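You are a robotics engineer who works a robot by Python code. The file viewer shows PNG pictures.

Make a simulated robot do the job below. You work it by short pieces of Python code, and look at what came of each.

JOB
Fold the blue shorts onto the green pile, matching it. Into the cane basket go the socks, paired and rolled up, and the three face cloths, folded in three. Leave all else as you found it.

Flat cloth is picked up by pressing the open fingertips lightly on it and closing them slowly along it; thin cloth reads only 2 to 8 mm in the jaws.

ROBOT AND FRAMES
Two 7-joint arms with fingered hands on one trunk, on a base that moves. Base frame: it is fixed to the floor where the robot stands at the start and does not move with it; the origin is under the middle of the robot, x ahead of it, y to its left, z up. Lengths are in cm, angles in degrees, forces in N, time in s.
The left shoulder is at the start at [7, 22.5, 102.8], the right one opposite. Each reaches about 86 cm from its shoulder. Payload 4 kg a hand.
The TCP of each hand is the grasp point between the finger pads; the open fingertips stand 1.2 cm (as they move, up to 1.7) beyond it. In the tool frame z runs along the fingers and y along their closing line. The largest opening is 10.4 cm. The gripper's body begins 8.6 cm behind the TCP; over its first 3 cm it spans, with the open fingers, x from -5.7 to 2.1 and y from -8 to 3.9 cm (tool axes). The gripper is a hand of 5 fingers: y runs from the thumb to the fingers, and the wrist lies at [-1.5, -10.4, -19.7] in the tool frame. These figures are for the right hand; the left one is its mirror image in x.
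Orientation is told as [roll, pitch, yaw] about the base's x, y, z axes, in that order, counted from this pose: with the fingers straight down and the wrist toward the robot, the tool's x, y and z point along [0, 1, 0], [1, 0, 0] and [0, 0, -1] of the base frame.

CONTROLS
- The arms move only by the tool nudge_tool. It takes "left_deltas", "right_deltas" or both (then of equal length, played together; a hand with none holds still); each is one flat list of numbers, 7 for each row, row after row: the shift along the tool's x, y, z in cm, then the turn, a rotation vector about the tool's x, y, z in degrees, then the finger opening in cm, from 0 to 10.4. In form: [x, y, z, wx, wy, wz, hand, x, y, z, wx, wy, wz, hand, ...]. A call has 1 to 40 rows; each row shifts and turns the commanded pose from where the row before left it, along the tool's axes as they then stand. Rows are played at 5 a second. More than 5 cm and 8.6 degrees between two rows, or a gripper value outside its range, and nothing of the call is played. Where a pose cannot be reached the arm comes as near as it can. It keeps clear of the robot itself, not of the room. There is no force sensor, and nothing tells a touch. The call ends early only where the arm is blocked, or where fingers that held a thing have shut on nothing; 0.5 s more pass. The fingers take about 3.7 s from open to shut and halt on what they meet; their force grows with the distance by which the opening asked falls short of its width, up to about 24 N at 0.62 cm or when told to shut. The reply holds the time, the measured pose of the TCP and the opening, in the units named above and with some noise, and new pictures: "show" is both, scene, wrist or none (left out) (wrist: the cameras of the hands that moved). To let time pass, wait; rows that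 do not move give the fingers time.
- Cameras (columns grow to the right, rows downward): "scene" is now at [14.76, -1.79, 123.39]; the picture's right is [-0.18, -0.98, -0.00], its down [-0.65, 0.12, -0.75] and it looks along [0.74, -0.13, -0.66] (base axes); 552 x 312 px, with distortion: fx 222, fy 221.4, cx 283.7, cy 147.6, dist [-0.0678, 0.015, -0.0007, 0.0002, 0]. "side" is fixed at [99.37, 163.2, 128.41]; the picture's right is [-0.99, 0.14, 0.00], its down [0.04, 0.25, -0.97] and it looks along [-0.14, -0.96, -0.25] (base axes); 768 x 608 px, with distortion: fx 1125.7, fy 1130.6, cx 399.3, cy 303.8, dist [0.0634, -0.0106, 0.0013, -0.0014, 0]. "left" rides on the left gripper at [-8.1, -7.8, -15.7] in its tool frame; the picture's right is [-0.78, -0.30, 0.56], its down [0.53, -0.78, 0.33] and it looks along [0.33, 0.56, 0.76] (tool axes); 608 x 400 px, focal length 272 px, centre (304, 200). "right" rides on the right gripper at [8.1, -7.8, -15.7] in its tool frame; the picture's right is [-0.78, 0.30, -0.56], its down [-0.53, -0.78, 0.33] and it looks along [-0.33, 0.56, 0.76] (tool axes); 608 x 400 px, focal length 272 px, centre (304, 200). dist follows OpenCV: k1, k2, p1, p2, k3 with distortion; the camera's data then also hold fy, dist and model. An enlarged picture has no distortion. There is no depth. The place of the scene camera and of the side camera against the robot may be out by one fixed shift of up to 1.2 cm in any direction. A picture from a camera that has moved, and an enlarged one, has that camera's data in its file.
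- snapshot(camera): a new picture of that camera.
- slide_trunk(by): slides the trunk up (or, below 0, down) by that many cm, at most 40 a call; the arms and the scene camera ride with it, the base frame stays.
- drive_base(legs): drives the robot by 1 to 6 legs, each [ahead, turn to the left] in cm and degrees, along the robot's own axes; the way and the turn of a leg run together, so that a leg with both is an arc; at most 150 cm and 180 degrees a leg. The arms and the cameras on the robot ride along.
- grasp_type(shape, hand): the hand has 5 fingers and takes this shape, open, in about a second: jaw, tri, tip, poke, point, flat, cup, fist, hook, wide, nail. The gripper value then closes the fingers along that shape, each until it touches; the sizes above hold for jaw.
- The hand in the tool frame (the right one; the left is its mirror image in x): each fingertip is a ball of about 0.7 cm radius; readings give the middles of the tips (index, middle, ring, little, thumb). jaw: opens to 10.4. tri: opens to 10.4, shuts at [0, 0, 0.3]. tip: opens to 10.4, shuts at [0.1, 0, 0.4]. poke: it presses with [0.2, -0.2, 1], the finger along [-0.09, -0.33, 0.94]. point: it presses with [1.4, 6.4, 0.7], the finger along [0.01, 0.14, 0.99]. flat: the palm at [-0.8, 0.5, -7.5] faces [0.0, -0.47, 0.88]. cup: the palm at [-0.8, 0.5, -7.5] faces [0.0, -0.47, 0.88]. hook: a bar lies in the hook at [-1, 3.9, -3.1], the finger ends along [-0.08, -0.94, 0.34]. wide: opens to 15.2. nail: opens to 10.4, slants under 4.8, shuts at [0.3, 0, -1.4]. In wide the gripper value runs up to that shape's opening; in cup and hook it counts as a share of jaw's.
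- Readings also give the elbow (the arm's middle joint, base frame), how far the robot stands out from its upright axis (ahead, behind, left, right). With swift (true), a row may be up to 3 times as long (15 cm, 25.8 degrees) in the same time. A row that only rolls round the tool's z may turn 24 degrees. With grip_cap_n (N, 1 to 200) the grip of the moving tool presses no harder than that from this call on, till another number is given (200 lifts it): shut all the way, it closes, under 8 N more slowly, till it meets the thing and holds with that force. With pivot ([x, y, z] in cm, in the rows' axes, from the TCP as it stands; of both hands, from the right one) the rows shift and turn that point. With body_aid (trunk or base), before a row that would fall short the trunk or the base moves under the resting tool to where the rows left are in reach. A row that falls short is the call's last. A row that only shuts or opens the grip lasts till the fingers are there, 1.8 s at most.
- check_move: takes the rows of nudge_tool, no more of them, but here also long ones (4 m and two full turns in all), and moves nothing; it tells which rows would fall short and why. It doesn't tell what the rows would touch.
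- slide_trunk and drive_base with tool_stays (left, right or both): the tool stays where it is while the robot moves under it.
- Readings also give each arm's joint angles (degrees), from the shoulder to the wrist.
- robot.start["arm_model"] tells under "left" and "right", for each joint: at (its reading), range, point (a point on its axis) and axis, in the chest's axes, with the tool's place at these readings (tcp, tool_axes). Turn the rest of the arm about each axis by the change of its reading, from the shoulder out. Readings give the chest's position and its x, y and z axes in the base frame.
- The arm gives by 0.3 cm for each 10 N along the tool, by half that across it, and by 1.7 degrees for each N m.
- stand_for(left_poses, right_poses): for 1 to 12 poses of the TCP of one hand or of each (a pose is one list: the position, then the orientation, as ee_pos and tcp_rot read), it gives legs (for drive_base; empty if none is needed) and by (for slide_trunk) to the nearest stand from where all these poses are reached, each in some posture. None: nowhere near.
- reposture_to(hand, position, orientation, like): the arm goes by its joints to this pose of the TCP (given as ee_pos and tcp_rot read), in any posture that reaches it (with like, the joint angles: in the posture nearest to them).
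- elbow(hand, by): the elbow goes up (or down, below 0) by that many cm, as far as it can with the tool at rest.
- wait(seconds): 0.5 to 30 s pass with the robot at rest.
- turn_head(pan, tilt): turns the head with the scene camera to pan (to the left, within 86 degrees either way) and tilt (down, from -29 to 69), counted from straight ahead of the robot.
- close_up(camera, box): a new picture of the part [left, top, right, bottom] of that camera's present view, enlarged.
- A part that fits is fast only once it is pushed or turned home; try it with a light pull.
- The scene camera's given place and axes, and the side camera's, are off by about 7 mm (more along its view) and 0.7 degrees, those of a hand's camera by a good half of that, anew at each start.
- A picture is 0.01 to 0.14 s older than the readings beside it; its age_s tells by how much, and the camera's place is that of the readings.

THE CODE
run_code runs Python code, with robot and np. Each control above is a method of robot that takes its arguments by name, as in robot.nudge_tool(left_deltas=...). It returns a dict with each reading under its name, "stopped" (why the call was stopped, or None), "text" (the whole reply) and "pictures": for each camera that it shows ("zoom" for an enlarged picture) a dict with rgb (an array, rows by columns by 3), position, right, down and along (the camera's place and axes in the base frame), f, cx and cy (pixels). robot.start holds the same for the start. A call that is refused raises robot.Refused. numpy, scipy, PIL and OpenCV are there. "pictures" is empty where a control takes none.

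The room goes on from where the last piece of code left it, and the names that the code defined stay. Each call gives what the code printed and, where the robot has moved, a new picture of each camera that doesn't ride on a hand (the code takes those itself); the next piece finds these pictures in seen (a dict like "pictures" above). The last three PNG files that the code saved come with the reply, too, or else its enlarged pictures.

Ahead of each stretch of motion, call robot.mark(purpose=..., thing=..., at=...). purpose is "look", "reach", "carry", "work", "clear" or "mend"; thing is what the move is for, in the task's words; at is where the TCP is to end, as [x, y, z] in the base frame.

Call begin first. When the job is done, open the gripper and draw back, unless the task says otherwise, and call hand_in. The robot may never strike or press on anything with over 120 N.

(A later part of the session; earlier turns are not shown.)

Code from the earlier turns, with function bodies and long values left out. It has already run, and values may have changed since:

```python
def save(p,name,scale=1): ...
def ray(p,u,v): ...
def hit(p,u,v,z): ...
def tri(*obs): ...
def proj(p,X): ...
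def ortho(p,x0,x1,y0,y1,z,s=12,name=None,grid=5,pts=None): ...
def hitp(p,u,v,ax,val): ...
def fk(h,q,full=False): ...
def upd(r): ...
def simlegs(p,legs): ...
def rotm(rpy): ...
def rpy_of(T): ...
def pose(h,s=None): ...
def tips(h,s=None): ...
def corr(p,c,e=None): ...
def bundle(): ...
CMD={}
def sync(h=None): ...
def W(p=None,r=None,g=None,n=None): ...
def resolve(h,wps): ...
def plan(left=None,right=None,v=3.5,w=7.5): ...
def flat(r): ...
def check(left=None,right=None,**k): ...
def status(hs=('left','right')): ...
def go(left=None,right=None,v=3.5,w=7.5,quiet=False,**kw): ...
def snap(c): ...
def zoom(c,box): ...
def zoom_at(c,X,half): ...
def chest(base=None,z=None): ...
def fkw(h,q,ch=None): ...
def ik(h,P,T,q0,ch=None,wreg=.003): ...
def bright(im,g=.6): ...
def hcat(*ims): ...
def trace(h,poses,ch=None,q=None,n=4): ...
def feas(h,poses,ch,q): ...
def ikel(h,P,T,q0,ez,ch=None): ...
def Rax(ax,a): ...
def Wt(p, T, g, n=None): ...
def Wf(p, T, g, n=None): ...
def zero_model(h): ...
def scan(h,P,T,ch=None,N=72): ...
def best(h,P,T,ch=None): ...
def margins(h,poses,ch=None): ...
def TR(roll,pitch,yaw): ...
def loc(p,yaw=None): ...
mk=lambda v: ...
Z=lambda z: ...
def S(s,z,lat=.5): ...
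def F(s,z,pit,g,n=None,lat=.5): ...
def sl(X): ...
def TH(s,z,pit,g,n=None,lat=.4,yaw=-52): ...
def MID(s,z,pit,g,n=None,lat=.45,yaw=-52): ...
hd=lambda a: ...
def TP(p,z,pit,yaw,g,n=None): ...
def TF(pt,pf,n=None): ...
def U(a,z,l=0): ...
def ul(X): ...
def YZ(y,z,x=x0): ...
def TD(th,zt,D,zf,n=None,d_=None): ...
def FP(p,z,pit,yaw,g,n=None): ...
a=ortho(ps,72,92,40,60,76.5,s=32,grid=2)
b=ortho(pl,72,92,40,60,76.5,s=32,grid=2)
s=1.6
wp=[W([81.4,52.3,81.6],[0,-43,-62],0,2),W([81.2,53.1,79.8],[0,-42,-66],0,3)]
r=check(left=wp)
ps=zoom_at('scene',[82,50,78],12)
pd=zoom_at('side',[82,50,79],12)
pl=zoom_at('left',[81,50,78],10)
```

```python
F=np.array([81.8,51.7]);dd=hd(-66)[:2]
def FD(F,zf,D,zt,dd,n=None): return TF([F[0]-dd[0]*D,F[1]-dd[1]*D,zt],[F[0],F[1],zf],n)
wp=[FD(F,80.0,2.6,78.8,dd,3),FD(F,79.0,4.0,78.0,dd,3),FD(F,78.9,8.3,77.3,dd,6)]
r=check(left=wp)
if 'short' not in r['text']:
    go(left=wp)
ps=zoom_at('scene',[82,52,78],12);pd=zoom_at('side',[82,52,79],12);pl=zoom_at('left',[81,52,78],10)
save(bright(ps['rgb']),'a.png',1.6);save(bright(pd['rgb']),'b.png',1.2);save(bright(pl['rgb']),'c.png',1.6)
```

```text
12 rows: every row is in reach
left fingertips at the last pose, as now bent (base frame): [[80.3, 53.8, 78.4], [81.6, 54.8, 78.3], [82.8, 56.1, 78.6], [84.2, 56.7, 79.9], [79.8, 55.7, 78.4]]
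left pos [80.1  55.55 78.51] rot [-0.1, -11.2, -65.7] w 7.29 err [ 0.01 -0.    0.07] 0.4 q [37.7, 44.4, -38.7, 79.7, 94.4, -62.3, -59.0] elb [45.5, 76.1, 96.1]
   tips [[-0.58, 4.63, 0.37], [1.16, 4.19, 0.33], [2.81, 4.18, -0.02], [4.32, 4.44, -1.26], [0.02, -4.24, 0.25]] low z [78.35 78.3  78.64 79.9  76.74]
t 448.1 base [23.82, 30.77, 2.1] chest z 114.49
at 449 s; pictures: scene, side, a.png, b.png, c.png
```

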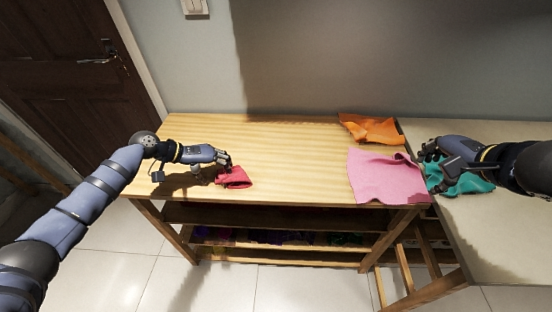

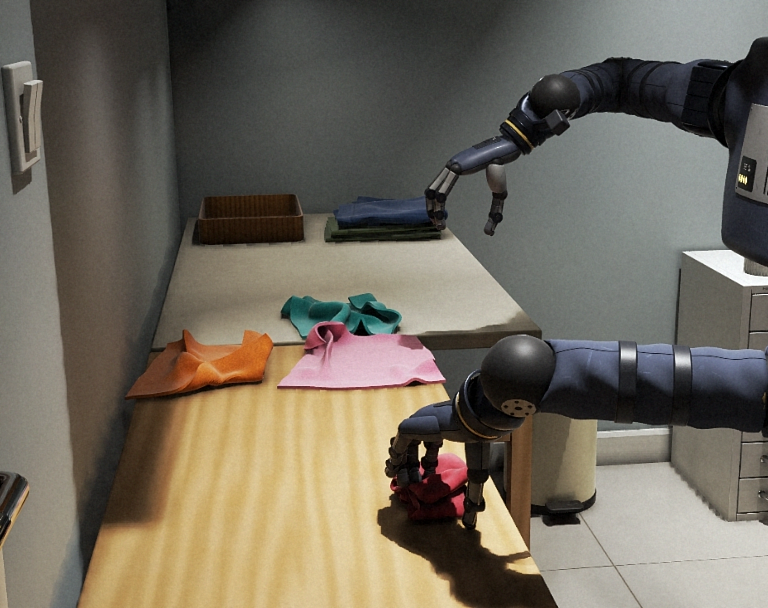

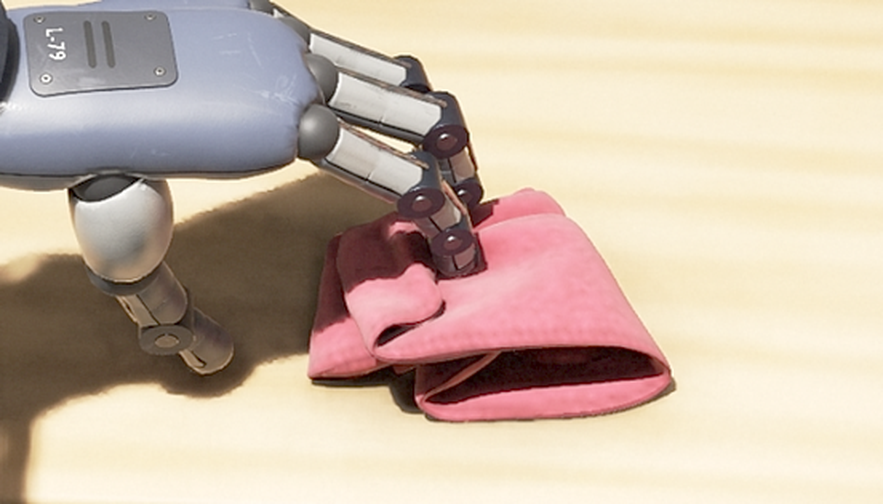

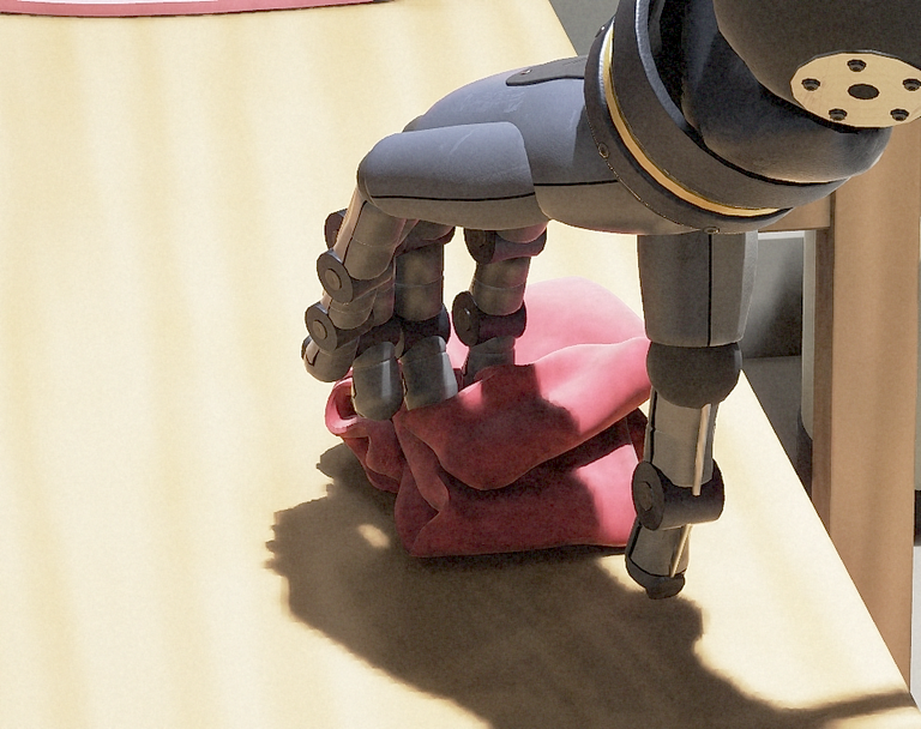

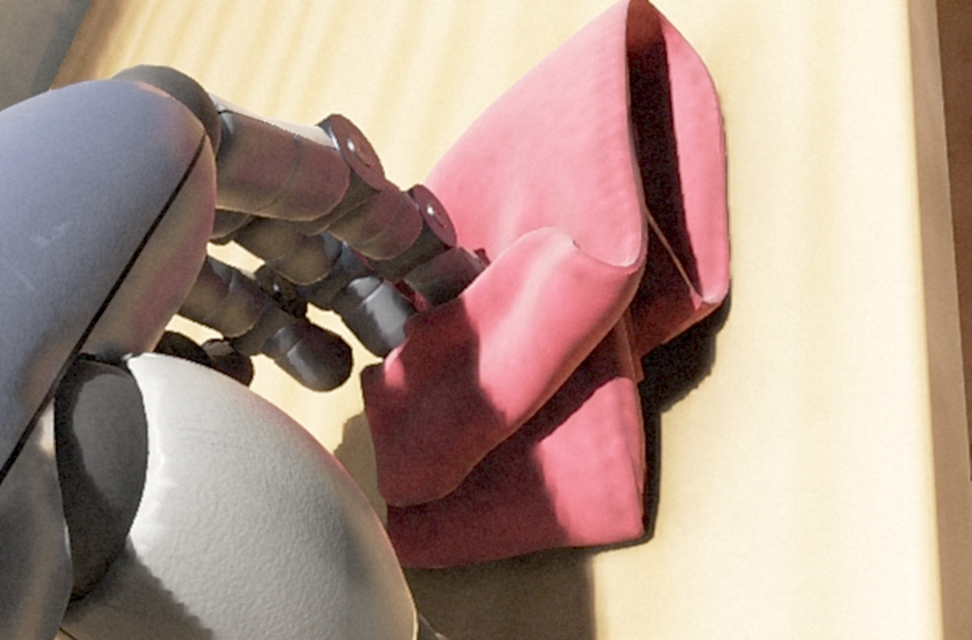

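```python
robot.mark(purpose='clear',thing='socks',at=[80.5,53,85])
P,T,g=CMD['left']
go(left=[W(P+[0,0,2.5],T,g,3),W([80.4,53.5,85],[0,0,-66],g,3)])
ps=zoom_at('scene',[82,52,78],12);pd=zoom_at('side',[82,52,79],12);pl=zoom_at('left',[81,52,78],10)
save(bright(ps['rgb']),'a.png',1.6);save(bright(pd['rgb']),'b.png',1.2);save(bright(pl['rgb']),'c.png',1.6)
```

```text
left pos [80.49 53.47 85.08] rot [0.0, 0.2, -65.8] w 7.16 err [ 0.09 -0.03  0.08] 0.3 q [50.9, 43.7, -46.1, 86.0, 84.7, -72.4, -40.5] elb [49.5, 75.8, 99.8]
   tips [[-0.64, 4.18, 0.36], [1.16, 4.19, 0.33], [2.81, 4.18, -0.02], [4.32, 4.44, -1.26], [0.02, -4.24, 0.25]] low z [84.01 84.04 84.39 85.62 84.14]
t 450.2 base [23.81, 30.77, 2.1] chest z 114.45
at 450 s; pictures: scene, side, a.png, b.png, c.png
```

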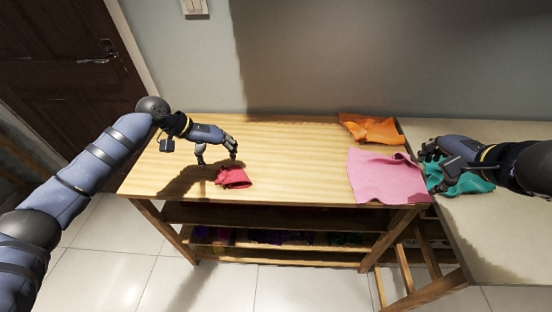

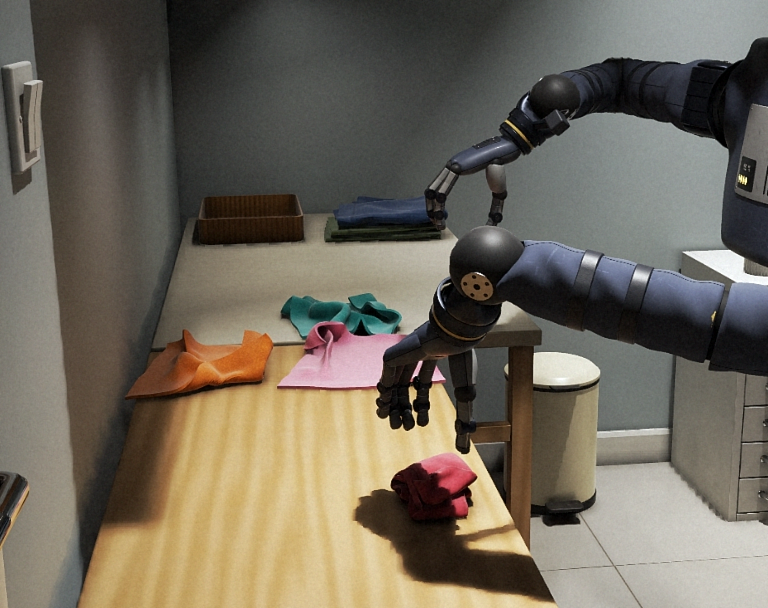

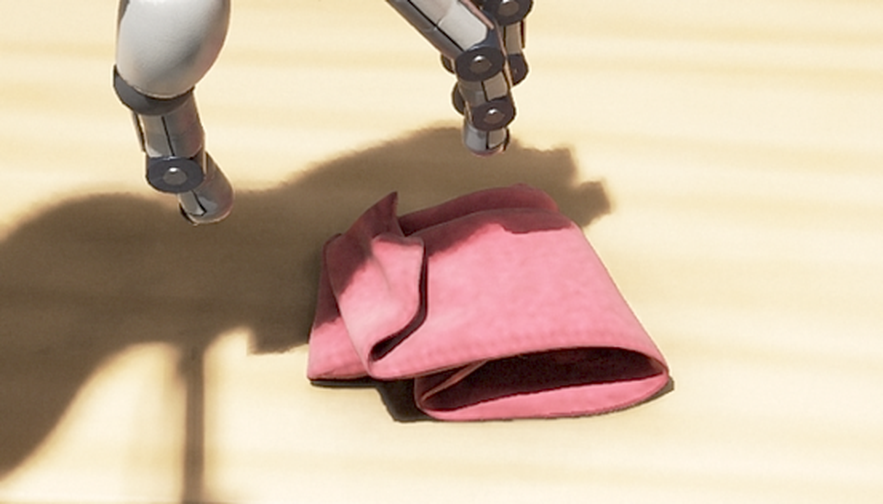

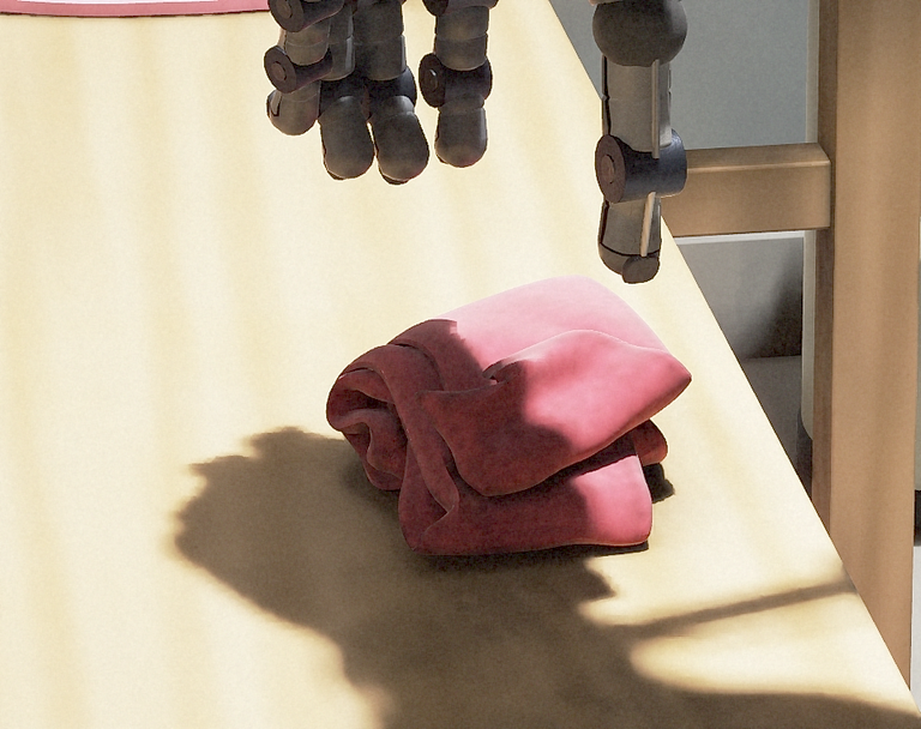

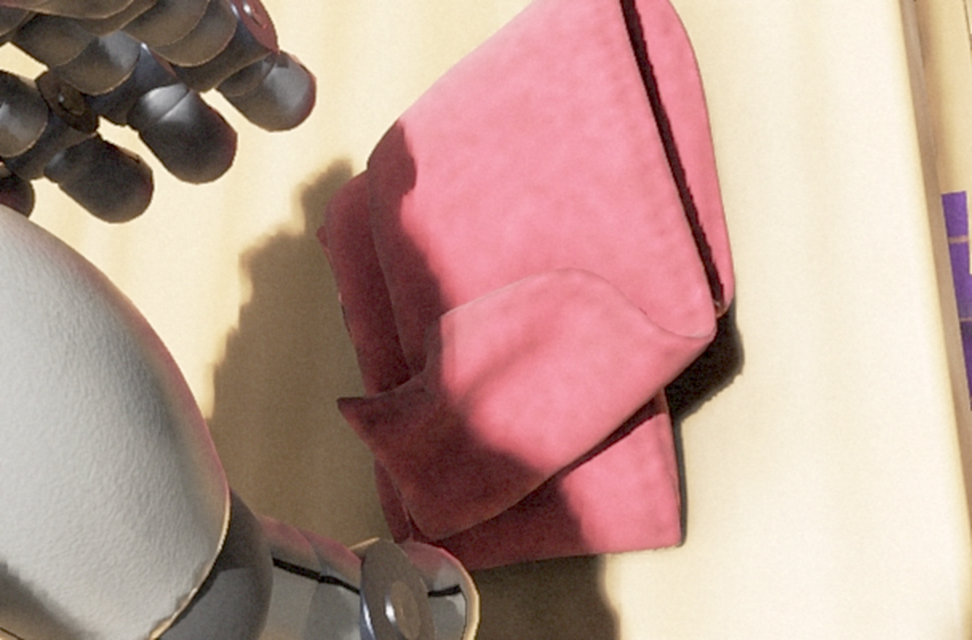

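```python
s=1.6
def T3(a=None,b=None,c=None):
    L=[]
    if a: L.append((ps,a[0]/1.6,a[1]/1.6))
    if b: L.append((pd,b[0]/1.2,b[1]/1.2))
    if c: L.append((pl,c[0]/1.6,c[1]/1.6))
    return tri(*L)
print('U near',T3((372,360),(690,378),(716,332)))
print('tip far',T3((397,192),None,(338,400)))
print('tip mid',T3((422,240),None,(442,315)))
print('tip near',T3((420,305),None,(565,270)))
print('U far',T3((330,262),(485,492),(432,538)))
print('upper U near',T3((310,378),(648,540),(682,543)))
print('upper U far',T3((328,240),(415,550),None))
print('far corner',T3((525,187),None,(320,232)))
a=ortho(ps,72,92,40,60,77,s=32,grid=2)
b=ortho(pl,72,92,40,60,79,s=32,grid=2)
save(bright(hcat(a,b)),'a.png')
print(robot.start['arm_model']['left']['range'])
```

```text
U near (array([76.41, 52.94, 78.96]), [0.29, 0.26, 0.23])
tip far (array([83.27, 53.67, 79.63]), [0.08, 0.08])
tip mid (array([80.99, 52.25, 79.86]), [0.03, 0.03])
tip near (array([78.48, 51.7 , 79.82]), [0.14, 0.14])
U far (array([82.16, 56.11, 77.42]), [0.28, 0.05, 0.34])
upper U near (array([78.05, 56.09, 75.89]), [0.12, 0.12, 0.17])
upper U far (array([83.87, 56.95, 76.26]), [0.15, 0.15])
far corner (array([84.78, 49.8 , 78.24]), [0.07, 0.07])
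[[-66.0, 170.0], [-23.0, 147.0], [-147.0, 147.0], [2.0, 144.0], [-164.0, 164.0], [-115.0, 115.0], [-172.0, 172.0]]
at 450 s; pictures: a.png
```

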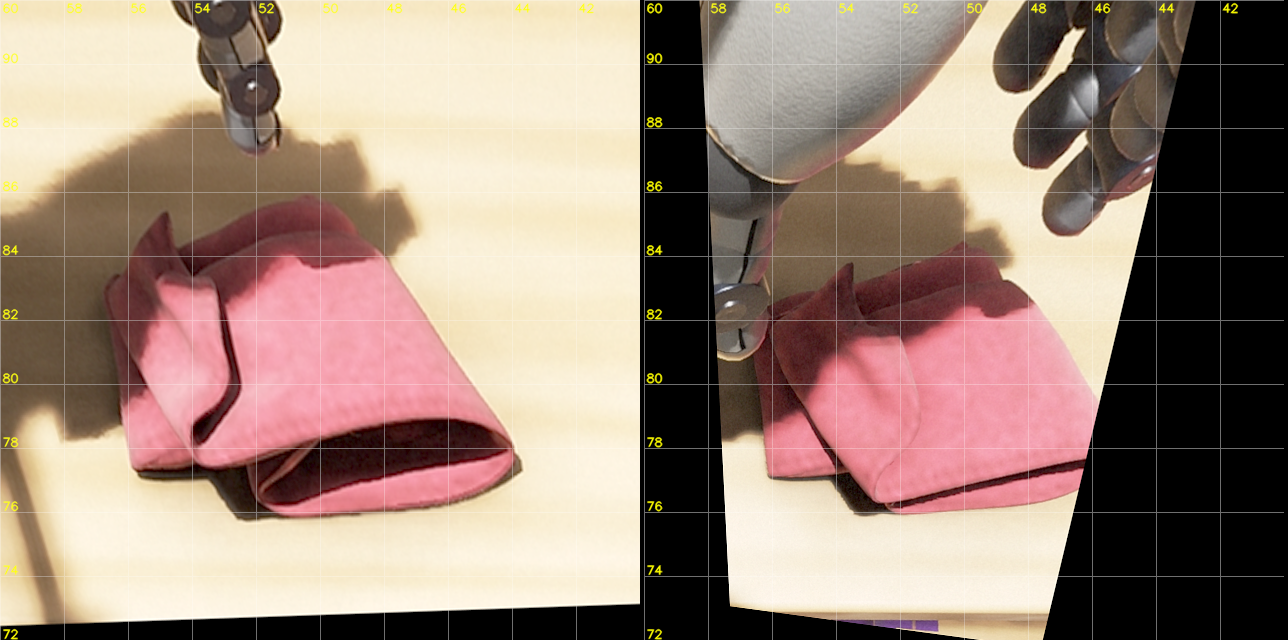

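```python
robot.mark(purpose='work',thing='socks',at=[80.2,52.8,78])
F=np.array([82.1,48.0]);dd=hd(-66)[:2]
wp=[FD(F,82.2,3.4,83.0,dd,7),FD(F,78.6,2.9,79.5,dd,4),FD(F,78.15,5.6,79.4,dd,5)]
go(left=wp)
ps=zoom_at('scene',[82,52,78],12);pd=zoom_at('side',[82,52,79],12);pl=zoom_at('left',[81,52,78],10)
save(bright(ps['rgb']),'a.png',1.6);save(bright(pd['rgb']),'b.png',1.2);save(bright(pl['rgb']),'c.png',1.6)
```

```text
left pos [80.99 50.53 79.24] rot [-0.2, 12.7, -66.1] w 4.46 err [-0.    0.04  0.12] 0.2 q [54.0, 34.4, -55.0, 79.0, 72.9, -75.6, -35.1] elb [52.9, 71.5, 98.8]
   tips [[-0.58, 3.24, 0.38], [1.15, 2.88, 0.42], [2.8, 2.94, 0.16], [4.22, 3.1, -1.22], [0.08, -2.95, 0.4]] low z [77.46 77.49 77.73 79.03 78.8 ]
t 453.9 base [23.82, 30.77, 2.1] chest z 114.45
at 454 s; pictures: scene, side, a.png, b.png, c.png
```

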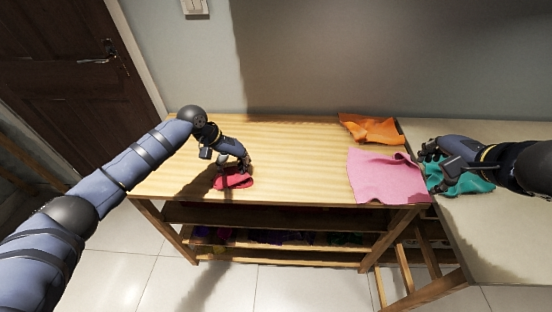

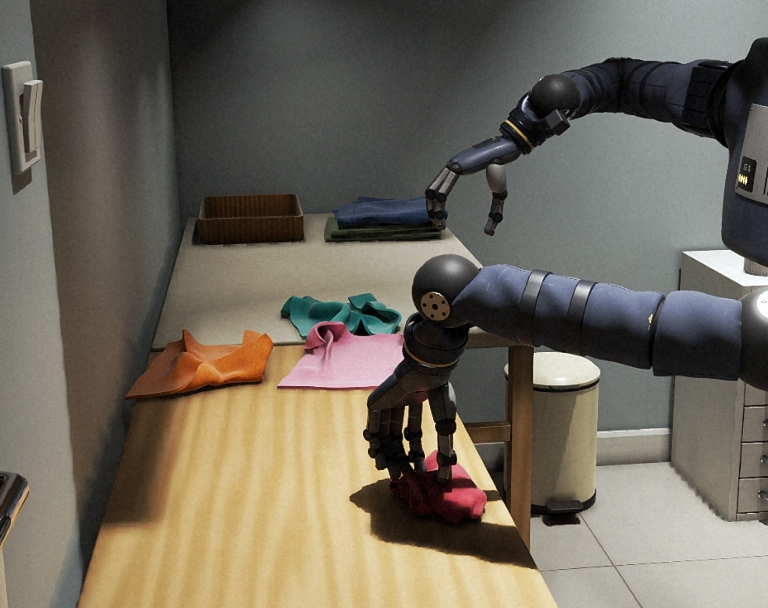

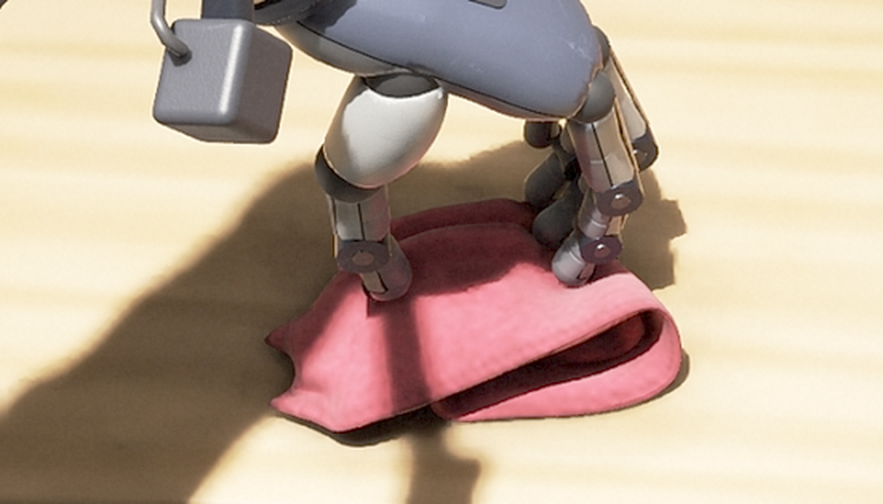

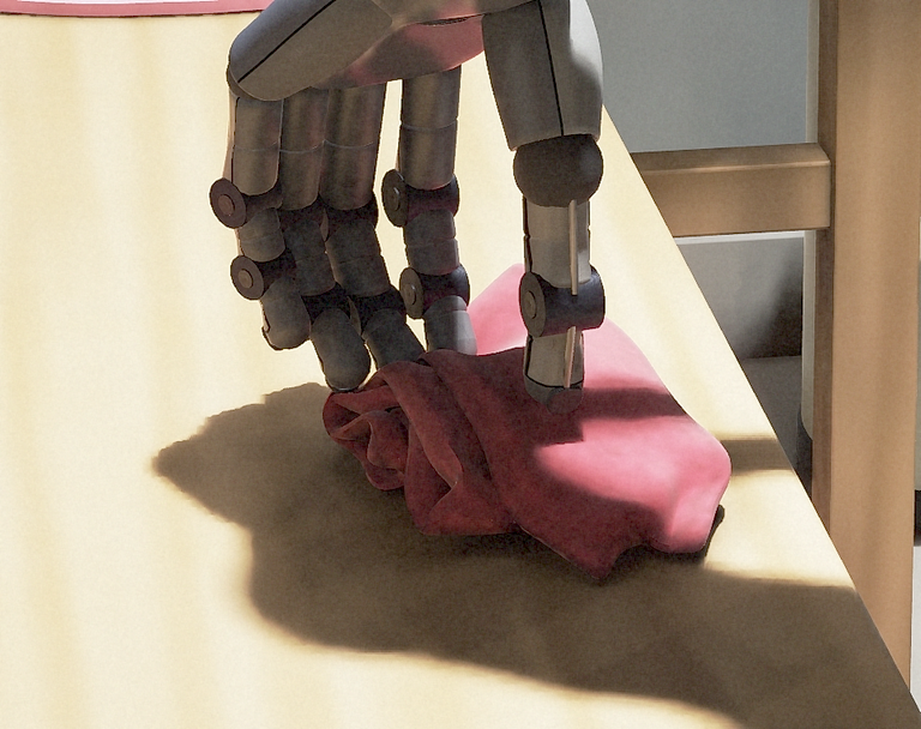

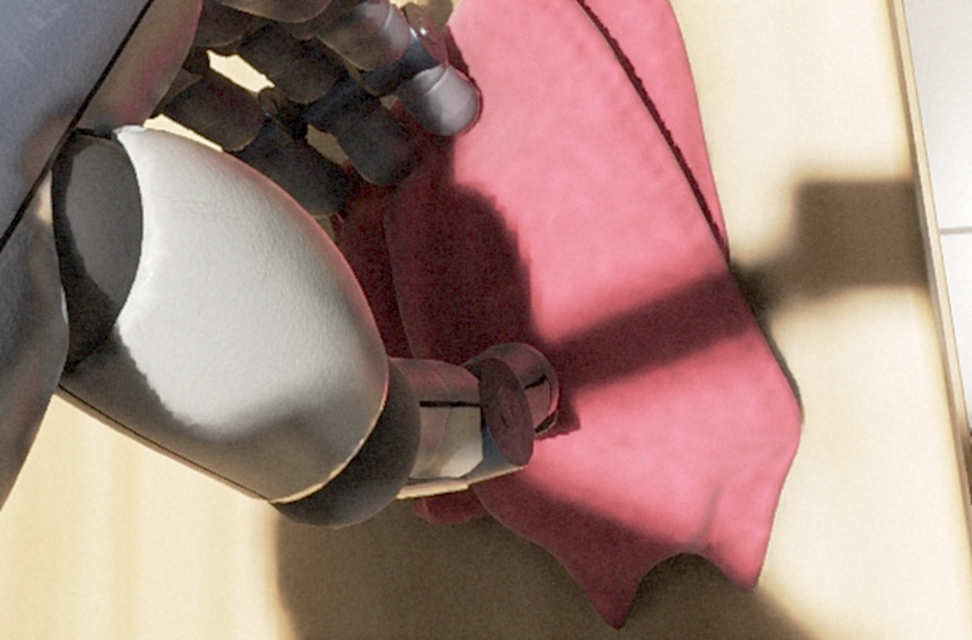

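```python
robot.mark(purpose='reach',thing='socks',at=[82.3,47.6,78])
th=np.array([80.7,50.2]);d=hd(-58)[:2]
wp=[FD(F,80.6,5.8,81.0,dd,2),TD(th,81.0,6.4,80.2,2),TD(th,78.5,6.3,76.78,3),TD(th,78.2,4.4,76.76,4)]
go(left=wp)
ps=zoom_at('scene',[82,50,78],12);pd=zoom_at('side',[82,50,79],12);pl=zoom_at('left',[81,50,78],10)
save(bright(ps['rgb']),'a.png',1.6);save(bright(pd['rgb']),'b.png',1.2);save(bright(pl['rgb']),'c.png',1.6)
```

```text
left pos [81.9  48.31 77.96] rot [-0.3, 18.1, -57.8] w 2.9 err [-0.02  0.07  0.15] 0.4 q [55.9, 28.7, -58.0, 75.0, 65.7, -77.1, -23.6] elb [54.8, 68.6, 98.6]
   tips [[-0.57, 1.63, 0.23], [1.07, 2.14, 0.21], [2.85, 2.16, 0.13], [4.2, 2.18, -1.25], [-0.12, -1.02, 0.02]] low z [76.54 76.39 76.45 77.75 77.56]
t 456.9 base [23.82, 30.77, 2.1] chest z 114.45
at 458 s; pictures: scene, side, a.png, b.png, c.png
```

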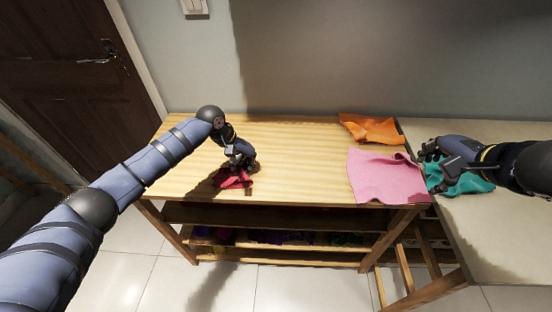

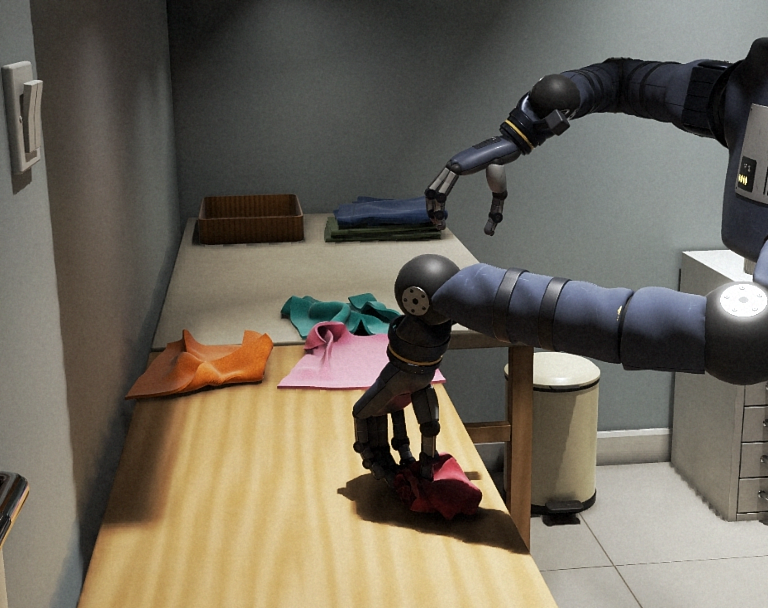

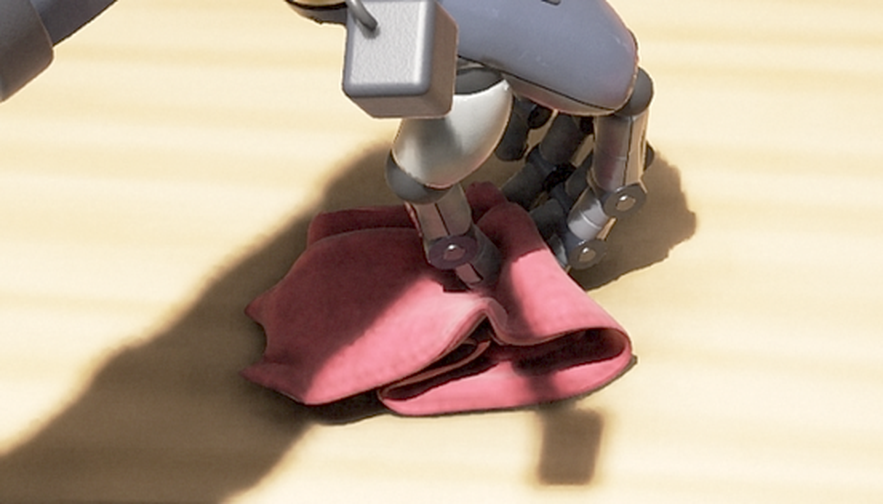

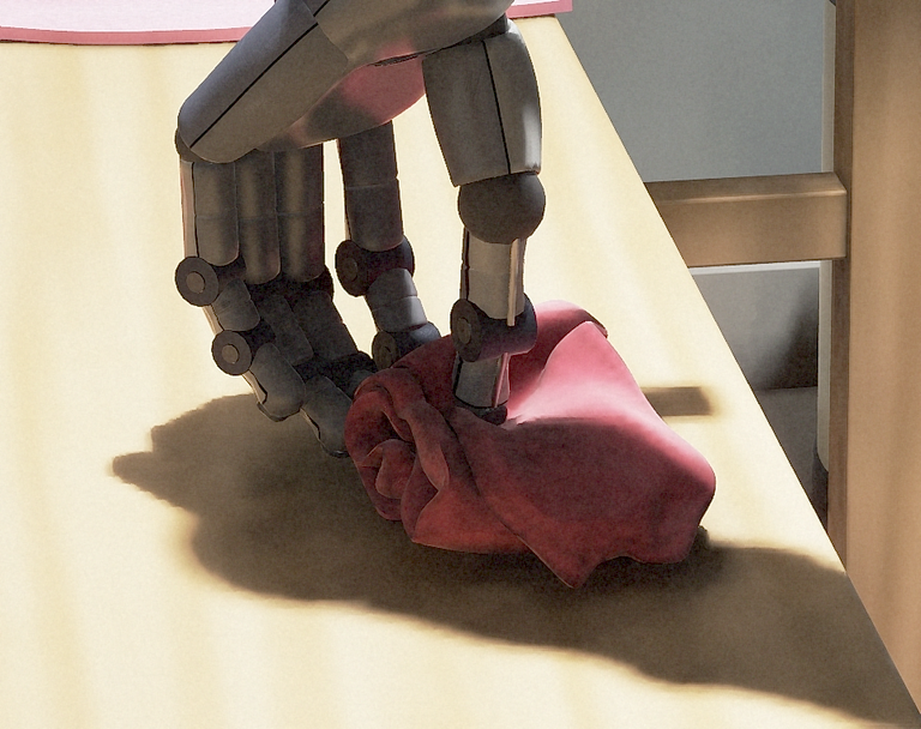

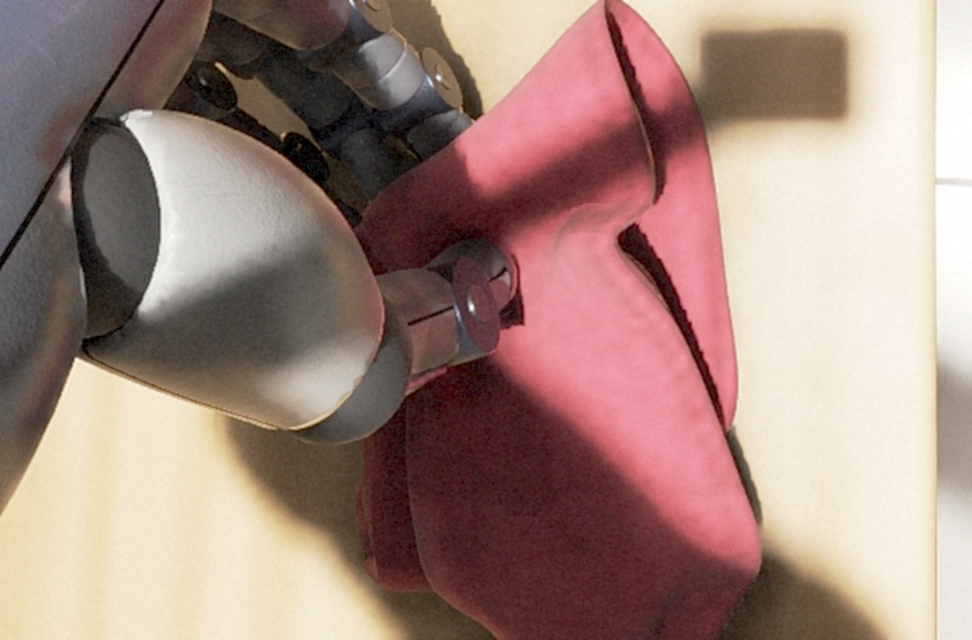

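```python
go(left=[W([81.7,48.6,77.6],[0,21,-58],1.6,3),W([81.6,48.8,77.45],[0,22,-58],0,5)])
robot.mark(purpose='carry',thing='socks',at=[81.3,49,83])
go(left=[W([81.4,49.1,79.5],[0,14,-58],0,3),W([81.0,49.6,82.0],[0,5,-58],0,3)])
ps=zoom_at('scene',[81,50,79],12);pd=zoom_at('side',[81,50,80],12);pl=zoom_at('left',[80,50,79],10)
save(bright(ps['rgb']),'a.png',1.6);save(bright(pd['rgb']),'b.png',1.2);save(bright(pl['rgb']),'c.png',1.6)
```

```text
left pos [81.61 48.72 77.77] rot [-0.3, 21.8, -58.0] w 0.86 err [ 0.01 -0.08  0.32] 0.4 q [57.7, 27.9, -60.8, 73.5, 65.6, -79.0, -22.9] elb [55.4, 68.2, 99.4]
   tips [[-0.7, 1.28, 0.53], [1.11, 1.14, 0.28], [2.77, 0.65, 0.12], [4.21, 0.94, -1.26], [-0.16, -0.79, 0.08]] low z [76.11 76.38 76.7  77.87 77.29]
t 460.3 base [23.82, 30.77, 2.1] chest z 114.54
left pos [81.05 49.62 82.16] rot [-0.3, 5.1, -57.9] w 0.43 err [0.05 0.02 0.16] 0.3 q [51.6, 38.4, -51.4, 86.5, 73.4, -70.2, -25.6] elb [51.2, 73.4, 98.8]
   tips [[-0.82, 1.15, 0.43], [1.16, 1.13, 0.38], [2.79, 0.38, 0.01], [4.19, 0.62, -1.19], [-0.06, -0.78, 0.15]] low z [80.93 80.98 81.4  82.57 81.38]
t 462.2 base [23.82, 30.77, 2.1] chest z 114.54
at 462 s; pictures: scene, side, a.png, b.png, c.png
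```

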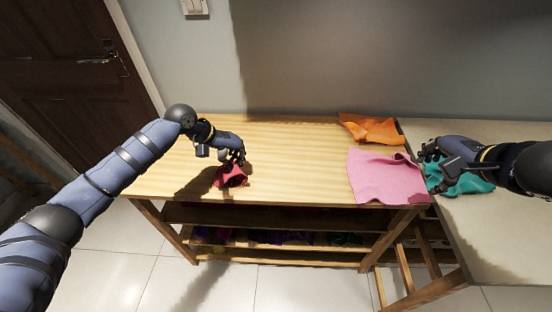

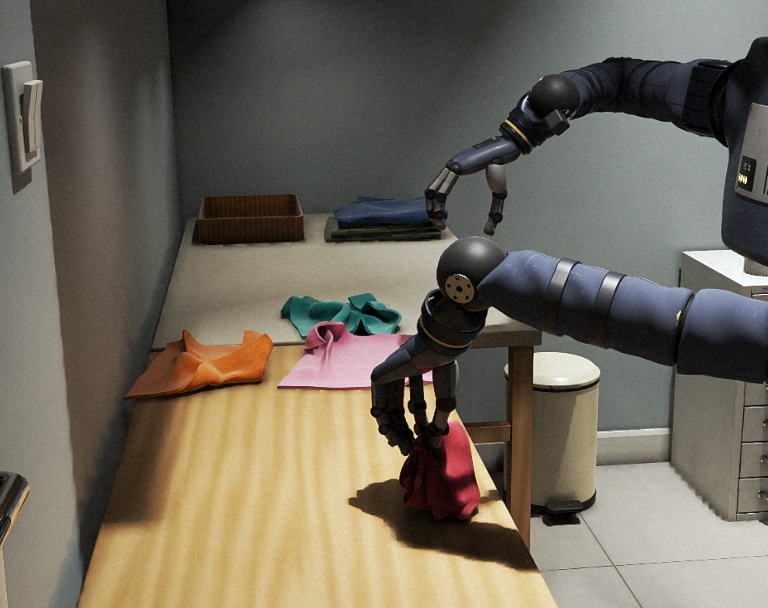

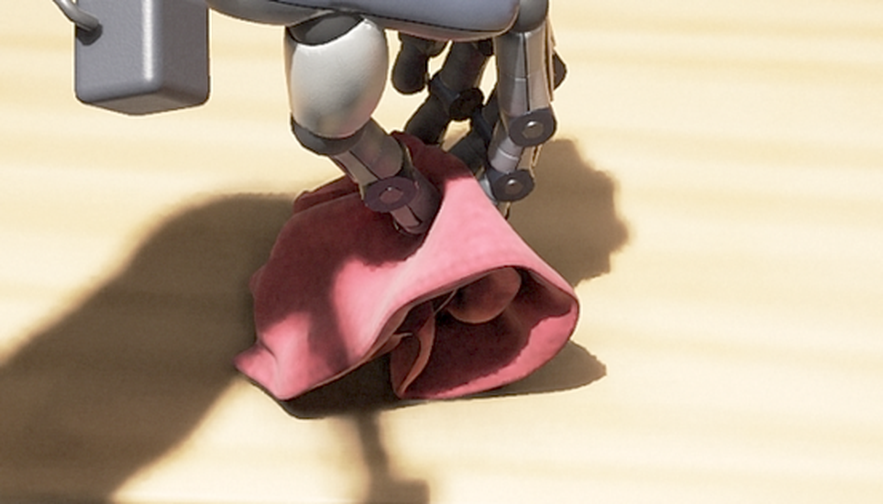

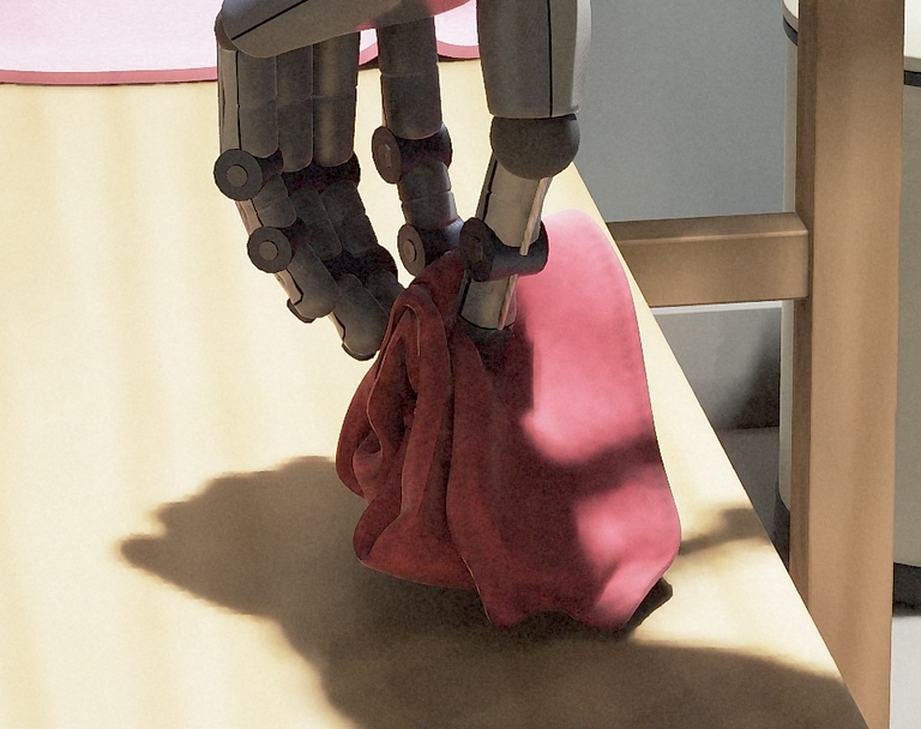

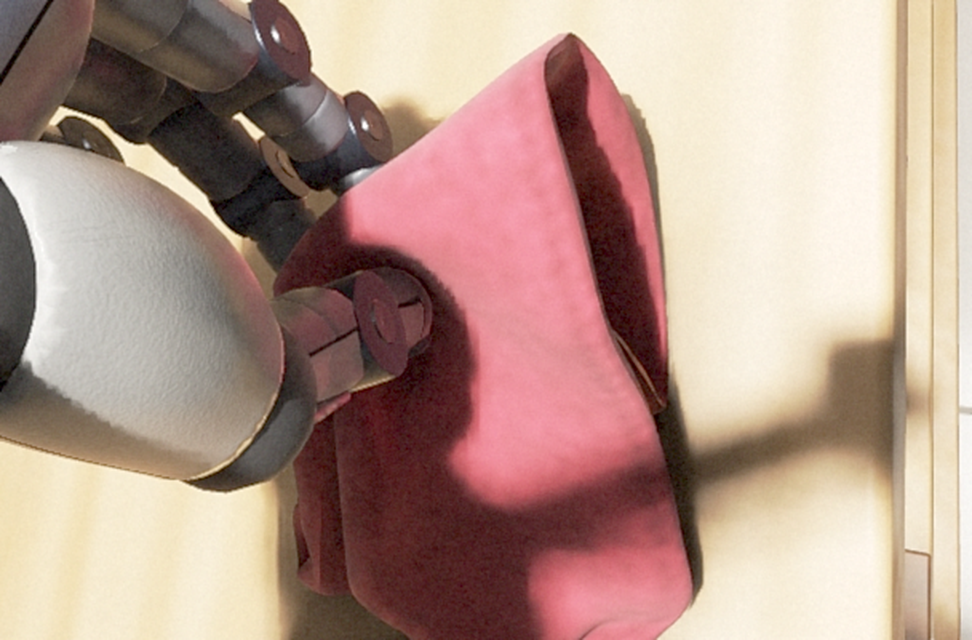

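```python
go(left=[W([80.6,50.2,85.0],[0,-3,-58],0,3),W([80.0,50.2,89.0],[0,-10,-58],0,3)])
ps=zoom_at('scene',[80,50,84],12);pd=zoom_at('side',[80,50,85],12);pl=zoom_at('left',[79.5,50,84],10)
save(bright(ps['rgb']),'a.png',1.6);save(bright(pd['rgb']),'b.png',1.2);save(bright(pl['rgb']),'c.png',1.6)
```

```text
left pos [79.99 50.2  89.15] rot [-0.2, -10.1, -58.0] w 0.26 err [-0.01  0.    0.15] 0.2 q [46.5, 46.4, -41.3, 96.5, 83.8, -63.4, -28.5] elb [47.5, 77.0, 99.3]
   tips [[-0.13, 1.24, 0.44], [1.13, 0.84, 0.5], [2.79, 0.38, 0.01], [4.21, 0.51, -1.17], [0.14, -0.71, 0.19]] low z [88.23 88.1  88.5  89.68 88.14]
t 463.9 base [23.82, 30.77, 2.1] chest z 114.54
at 465 s; pictures: scene, side, a.png, b.png, c.png
```

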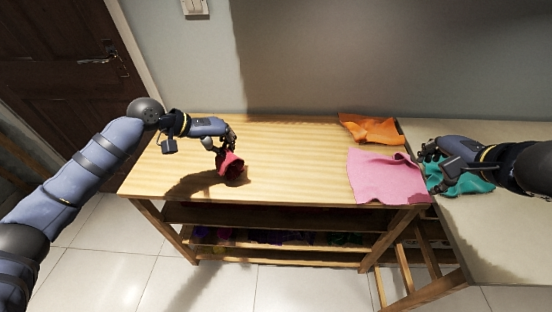

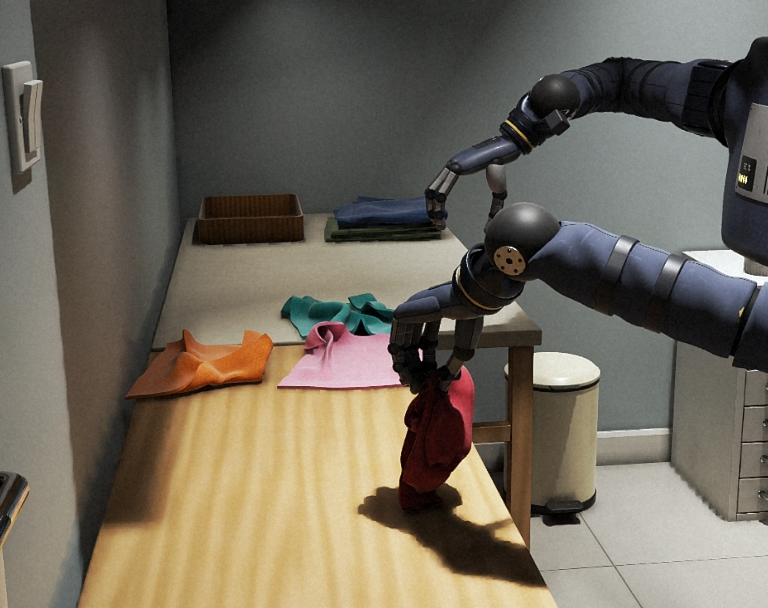

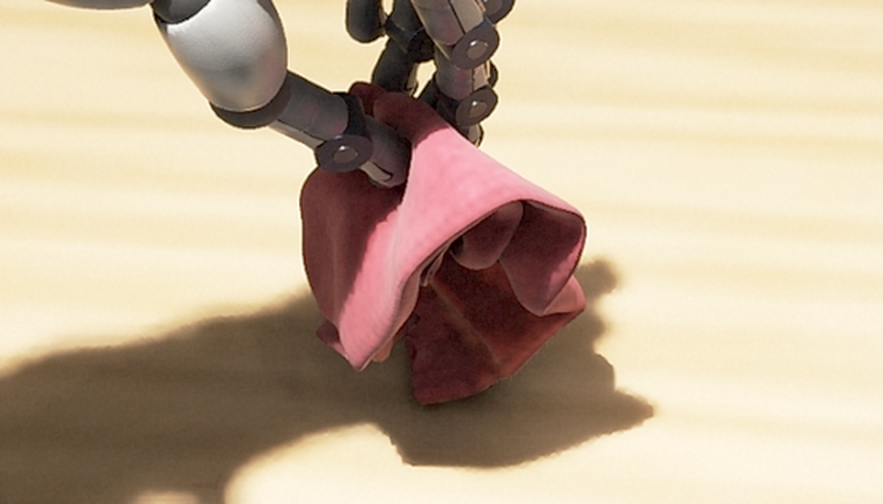

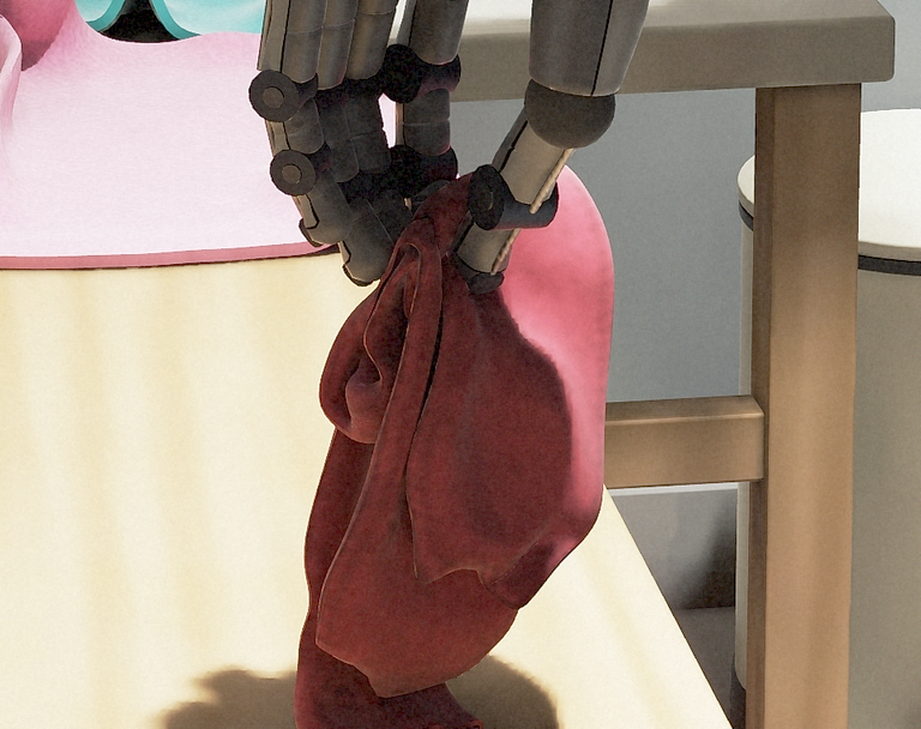

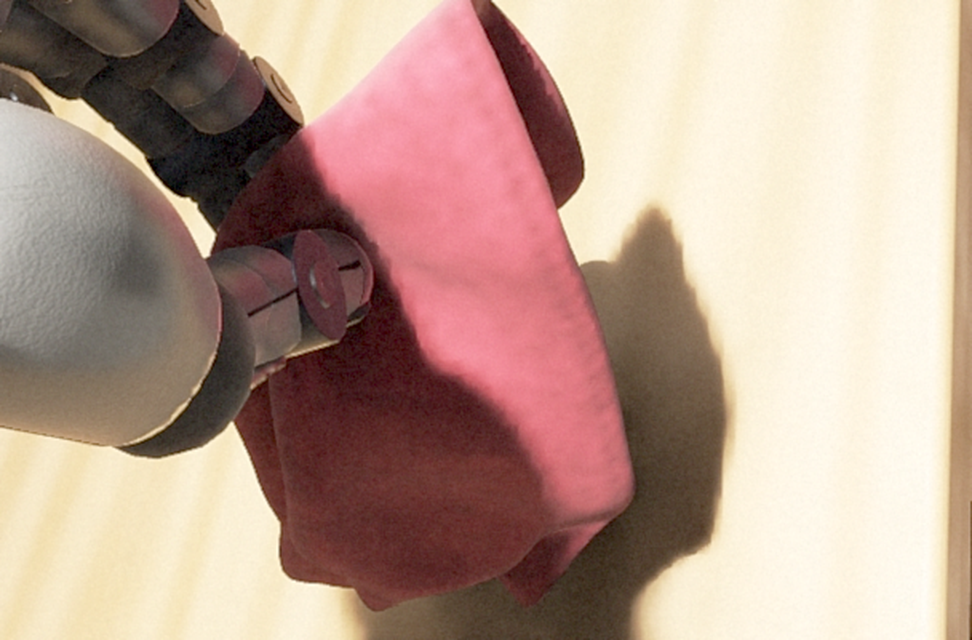

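```python
pd=zoom_at('side',[80,50,82.5],13);pr=zoom_at('right',[80,49,82],12);ps=zoom_at('scene',[80,49,81],9)
save(bright(pd['rgb'],.45),'a.png',1.4);save(bright(pr['rgb'],.5),'b.png',1.6);save(bright(ps['rgb'],.5),'c.png',1.6)
status()
```

```text
left pos [79.99 50.2  89.15] rot [-0.2, -10.1, -58.0] w 0.26 err [-0.01  0.    0.15] 0.2 q [46.5, 46.4, -41.3, 96.5, 83.8, -63.4, -28.5] elb [47.5, 77.0, 99.3]
   tips [[-0.13, 1.24, 0.44], [1.13, 0.84, 0.5], [2.79, 0.38, 0.01], [4.21, 0.51, -1.17], [0.14, -0.71, 0.19]] low z [88.23 88.1  88.5  89.68 88.14]
right pos [67.85  2.47 96.97] rot [0.1, -9.6, -0.3] w 5.87 err [-0.08  0.    0.04] 0.1 q [100.8, 87.3, -100.6, 143.7, 48.3, -67.5, 67.6] elb [36.3, -24.3, 114.8]
   tips [[0.59, 3.67, 0.44], [-1.07, 3.67, 0.4], [-2.79, 3.73, 0.03], [-4.3, 3.92, -1.24], [-0.1, -3.79, 0.31]] low z [96.45 96.49 96.86 98.14 95.33]
t 463.9 base [23.82, 30.77, 2.1] chest z 114.54
at 470 s; pictures: a.png, b.png, c.png
```

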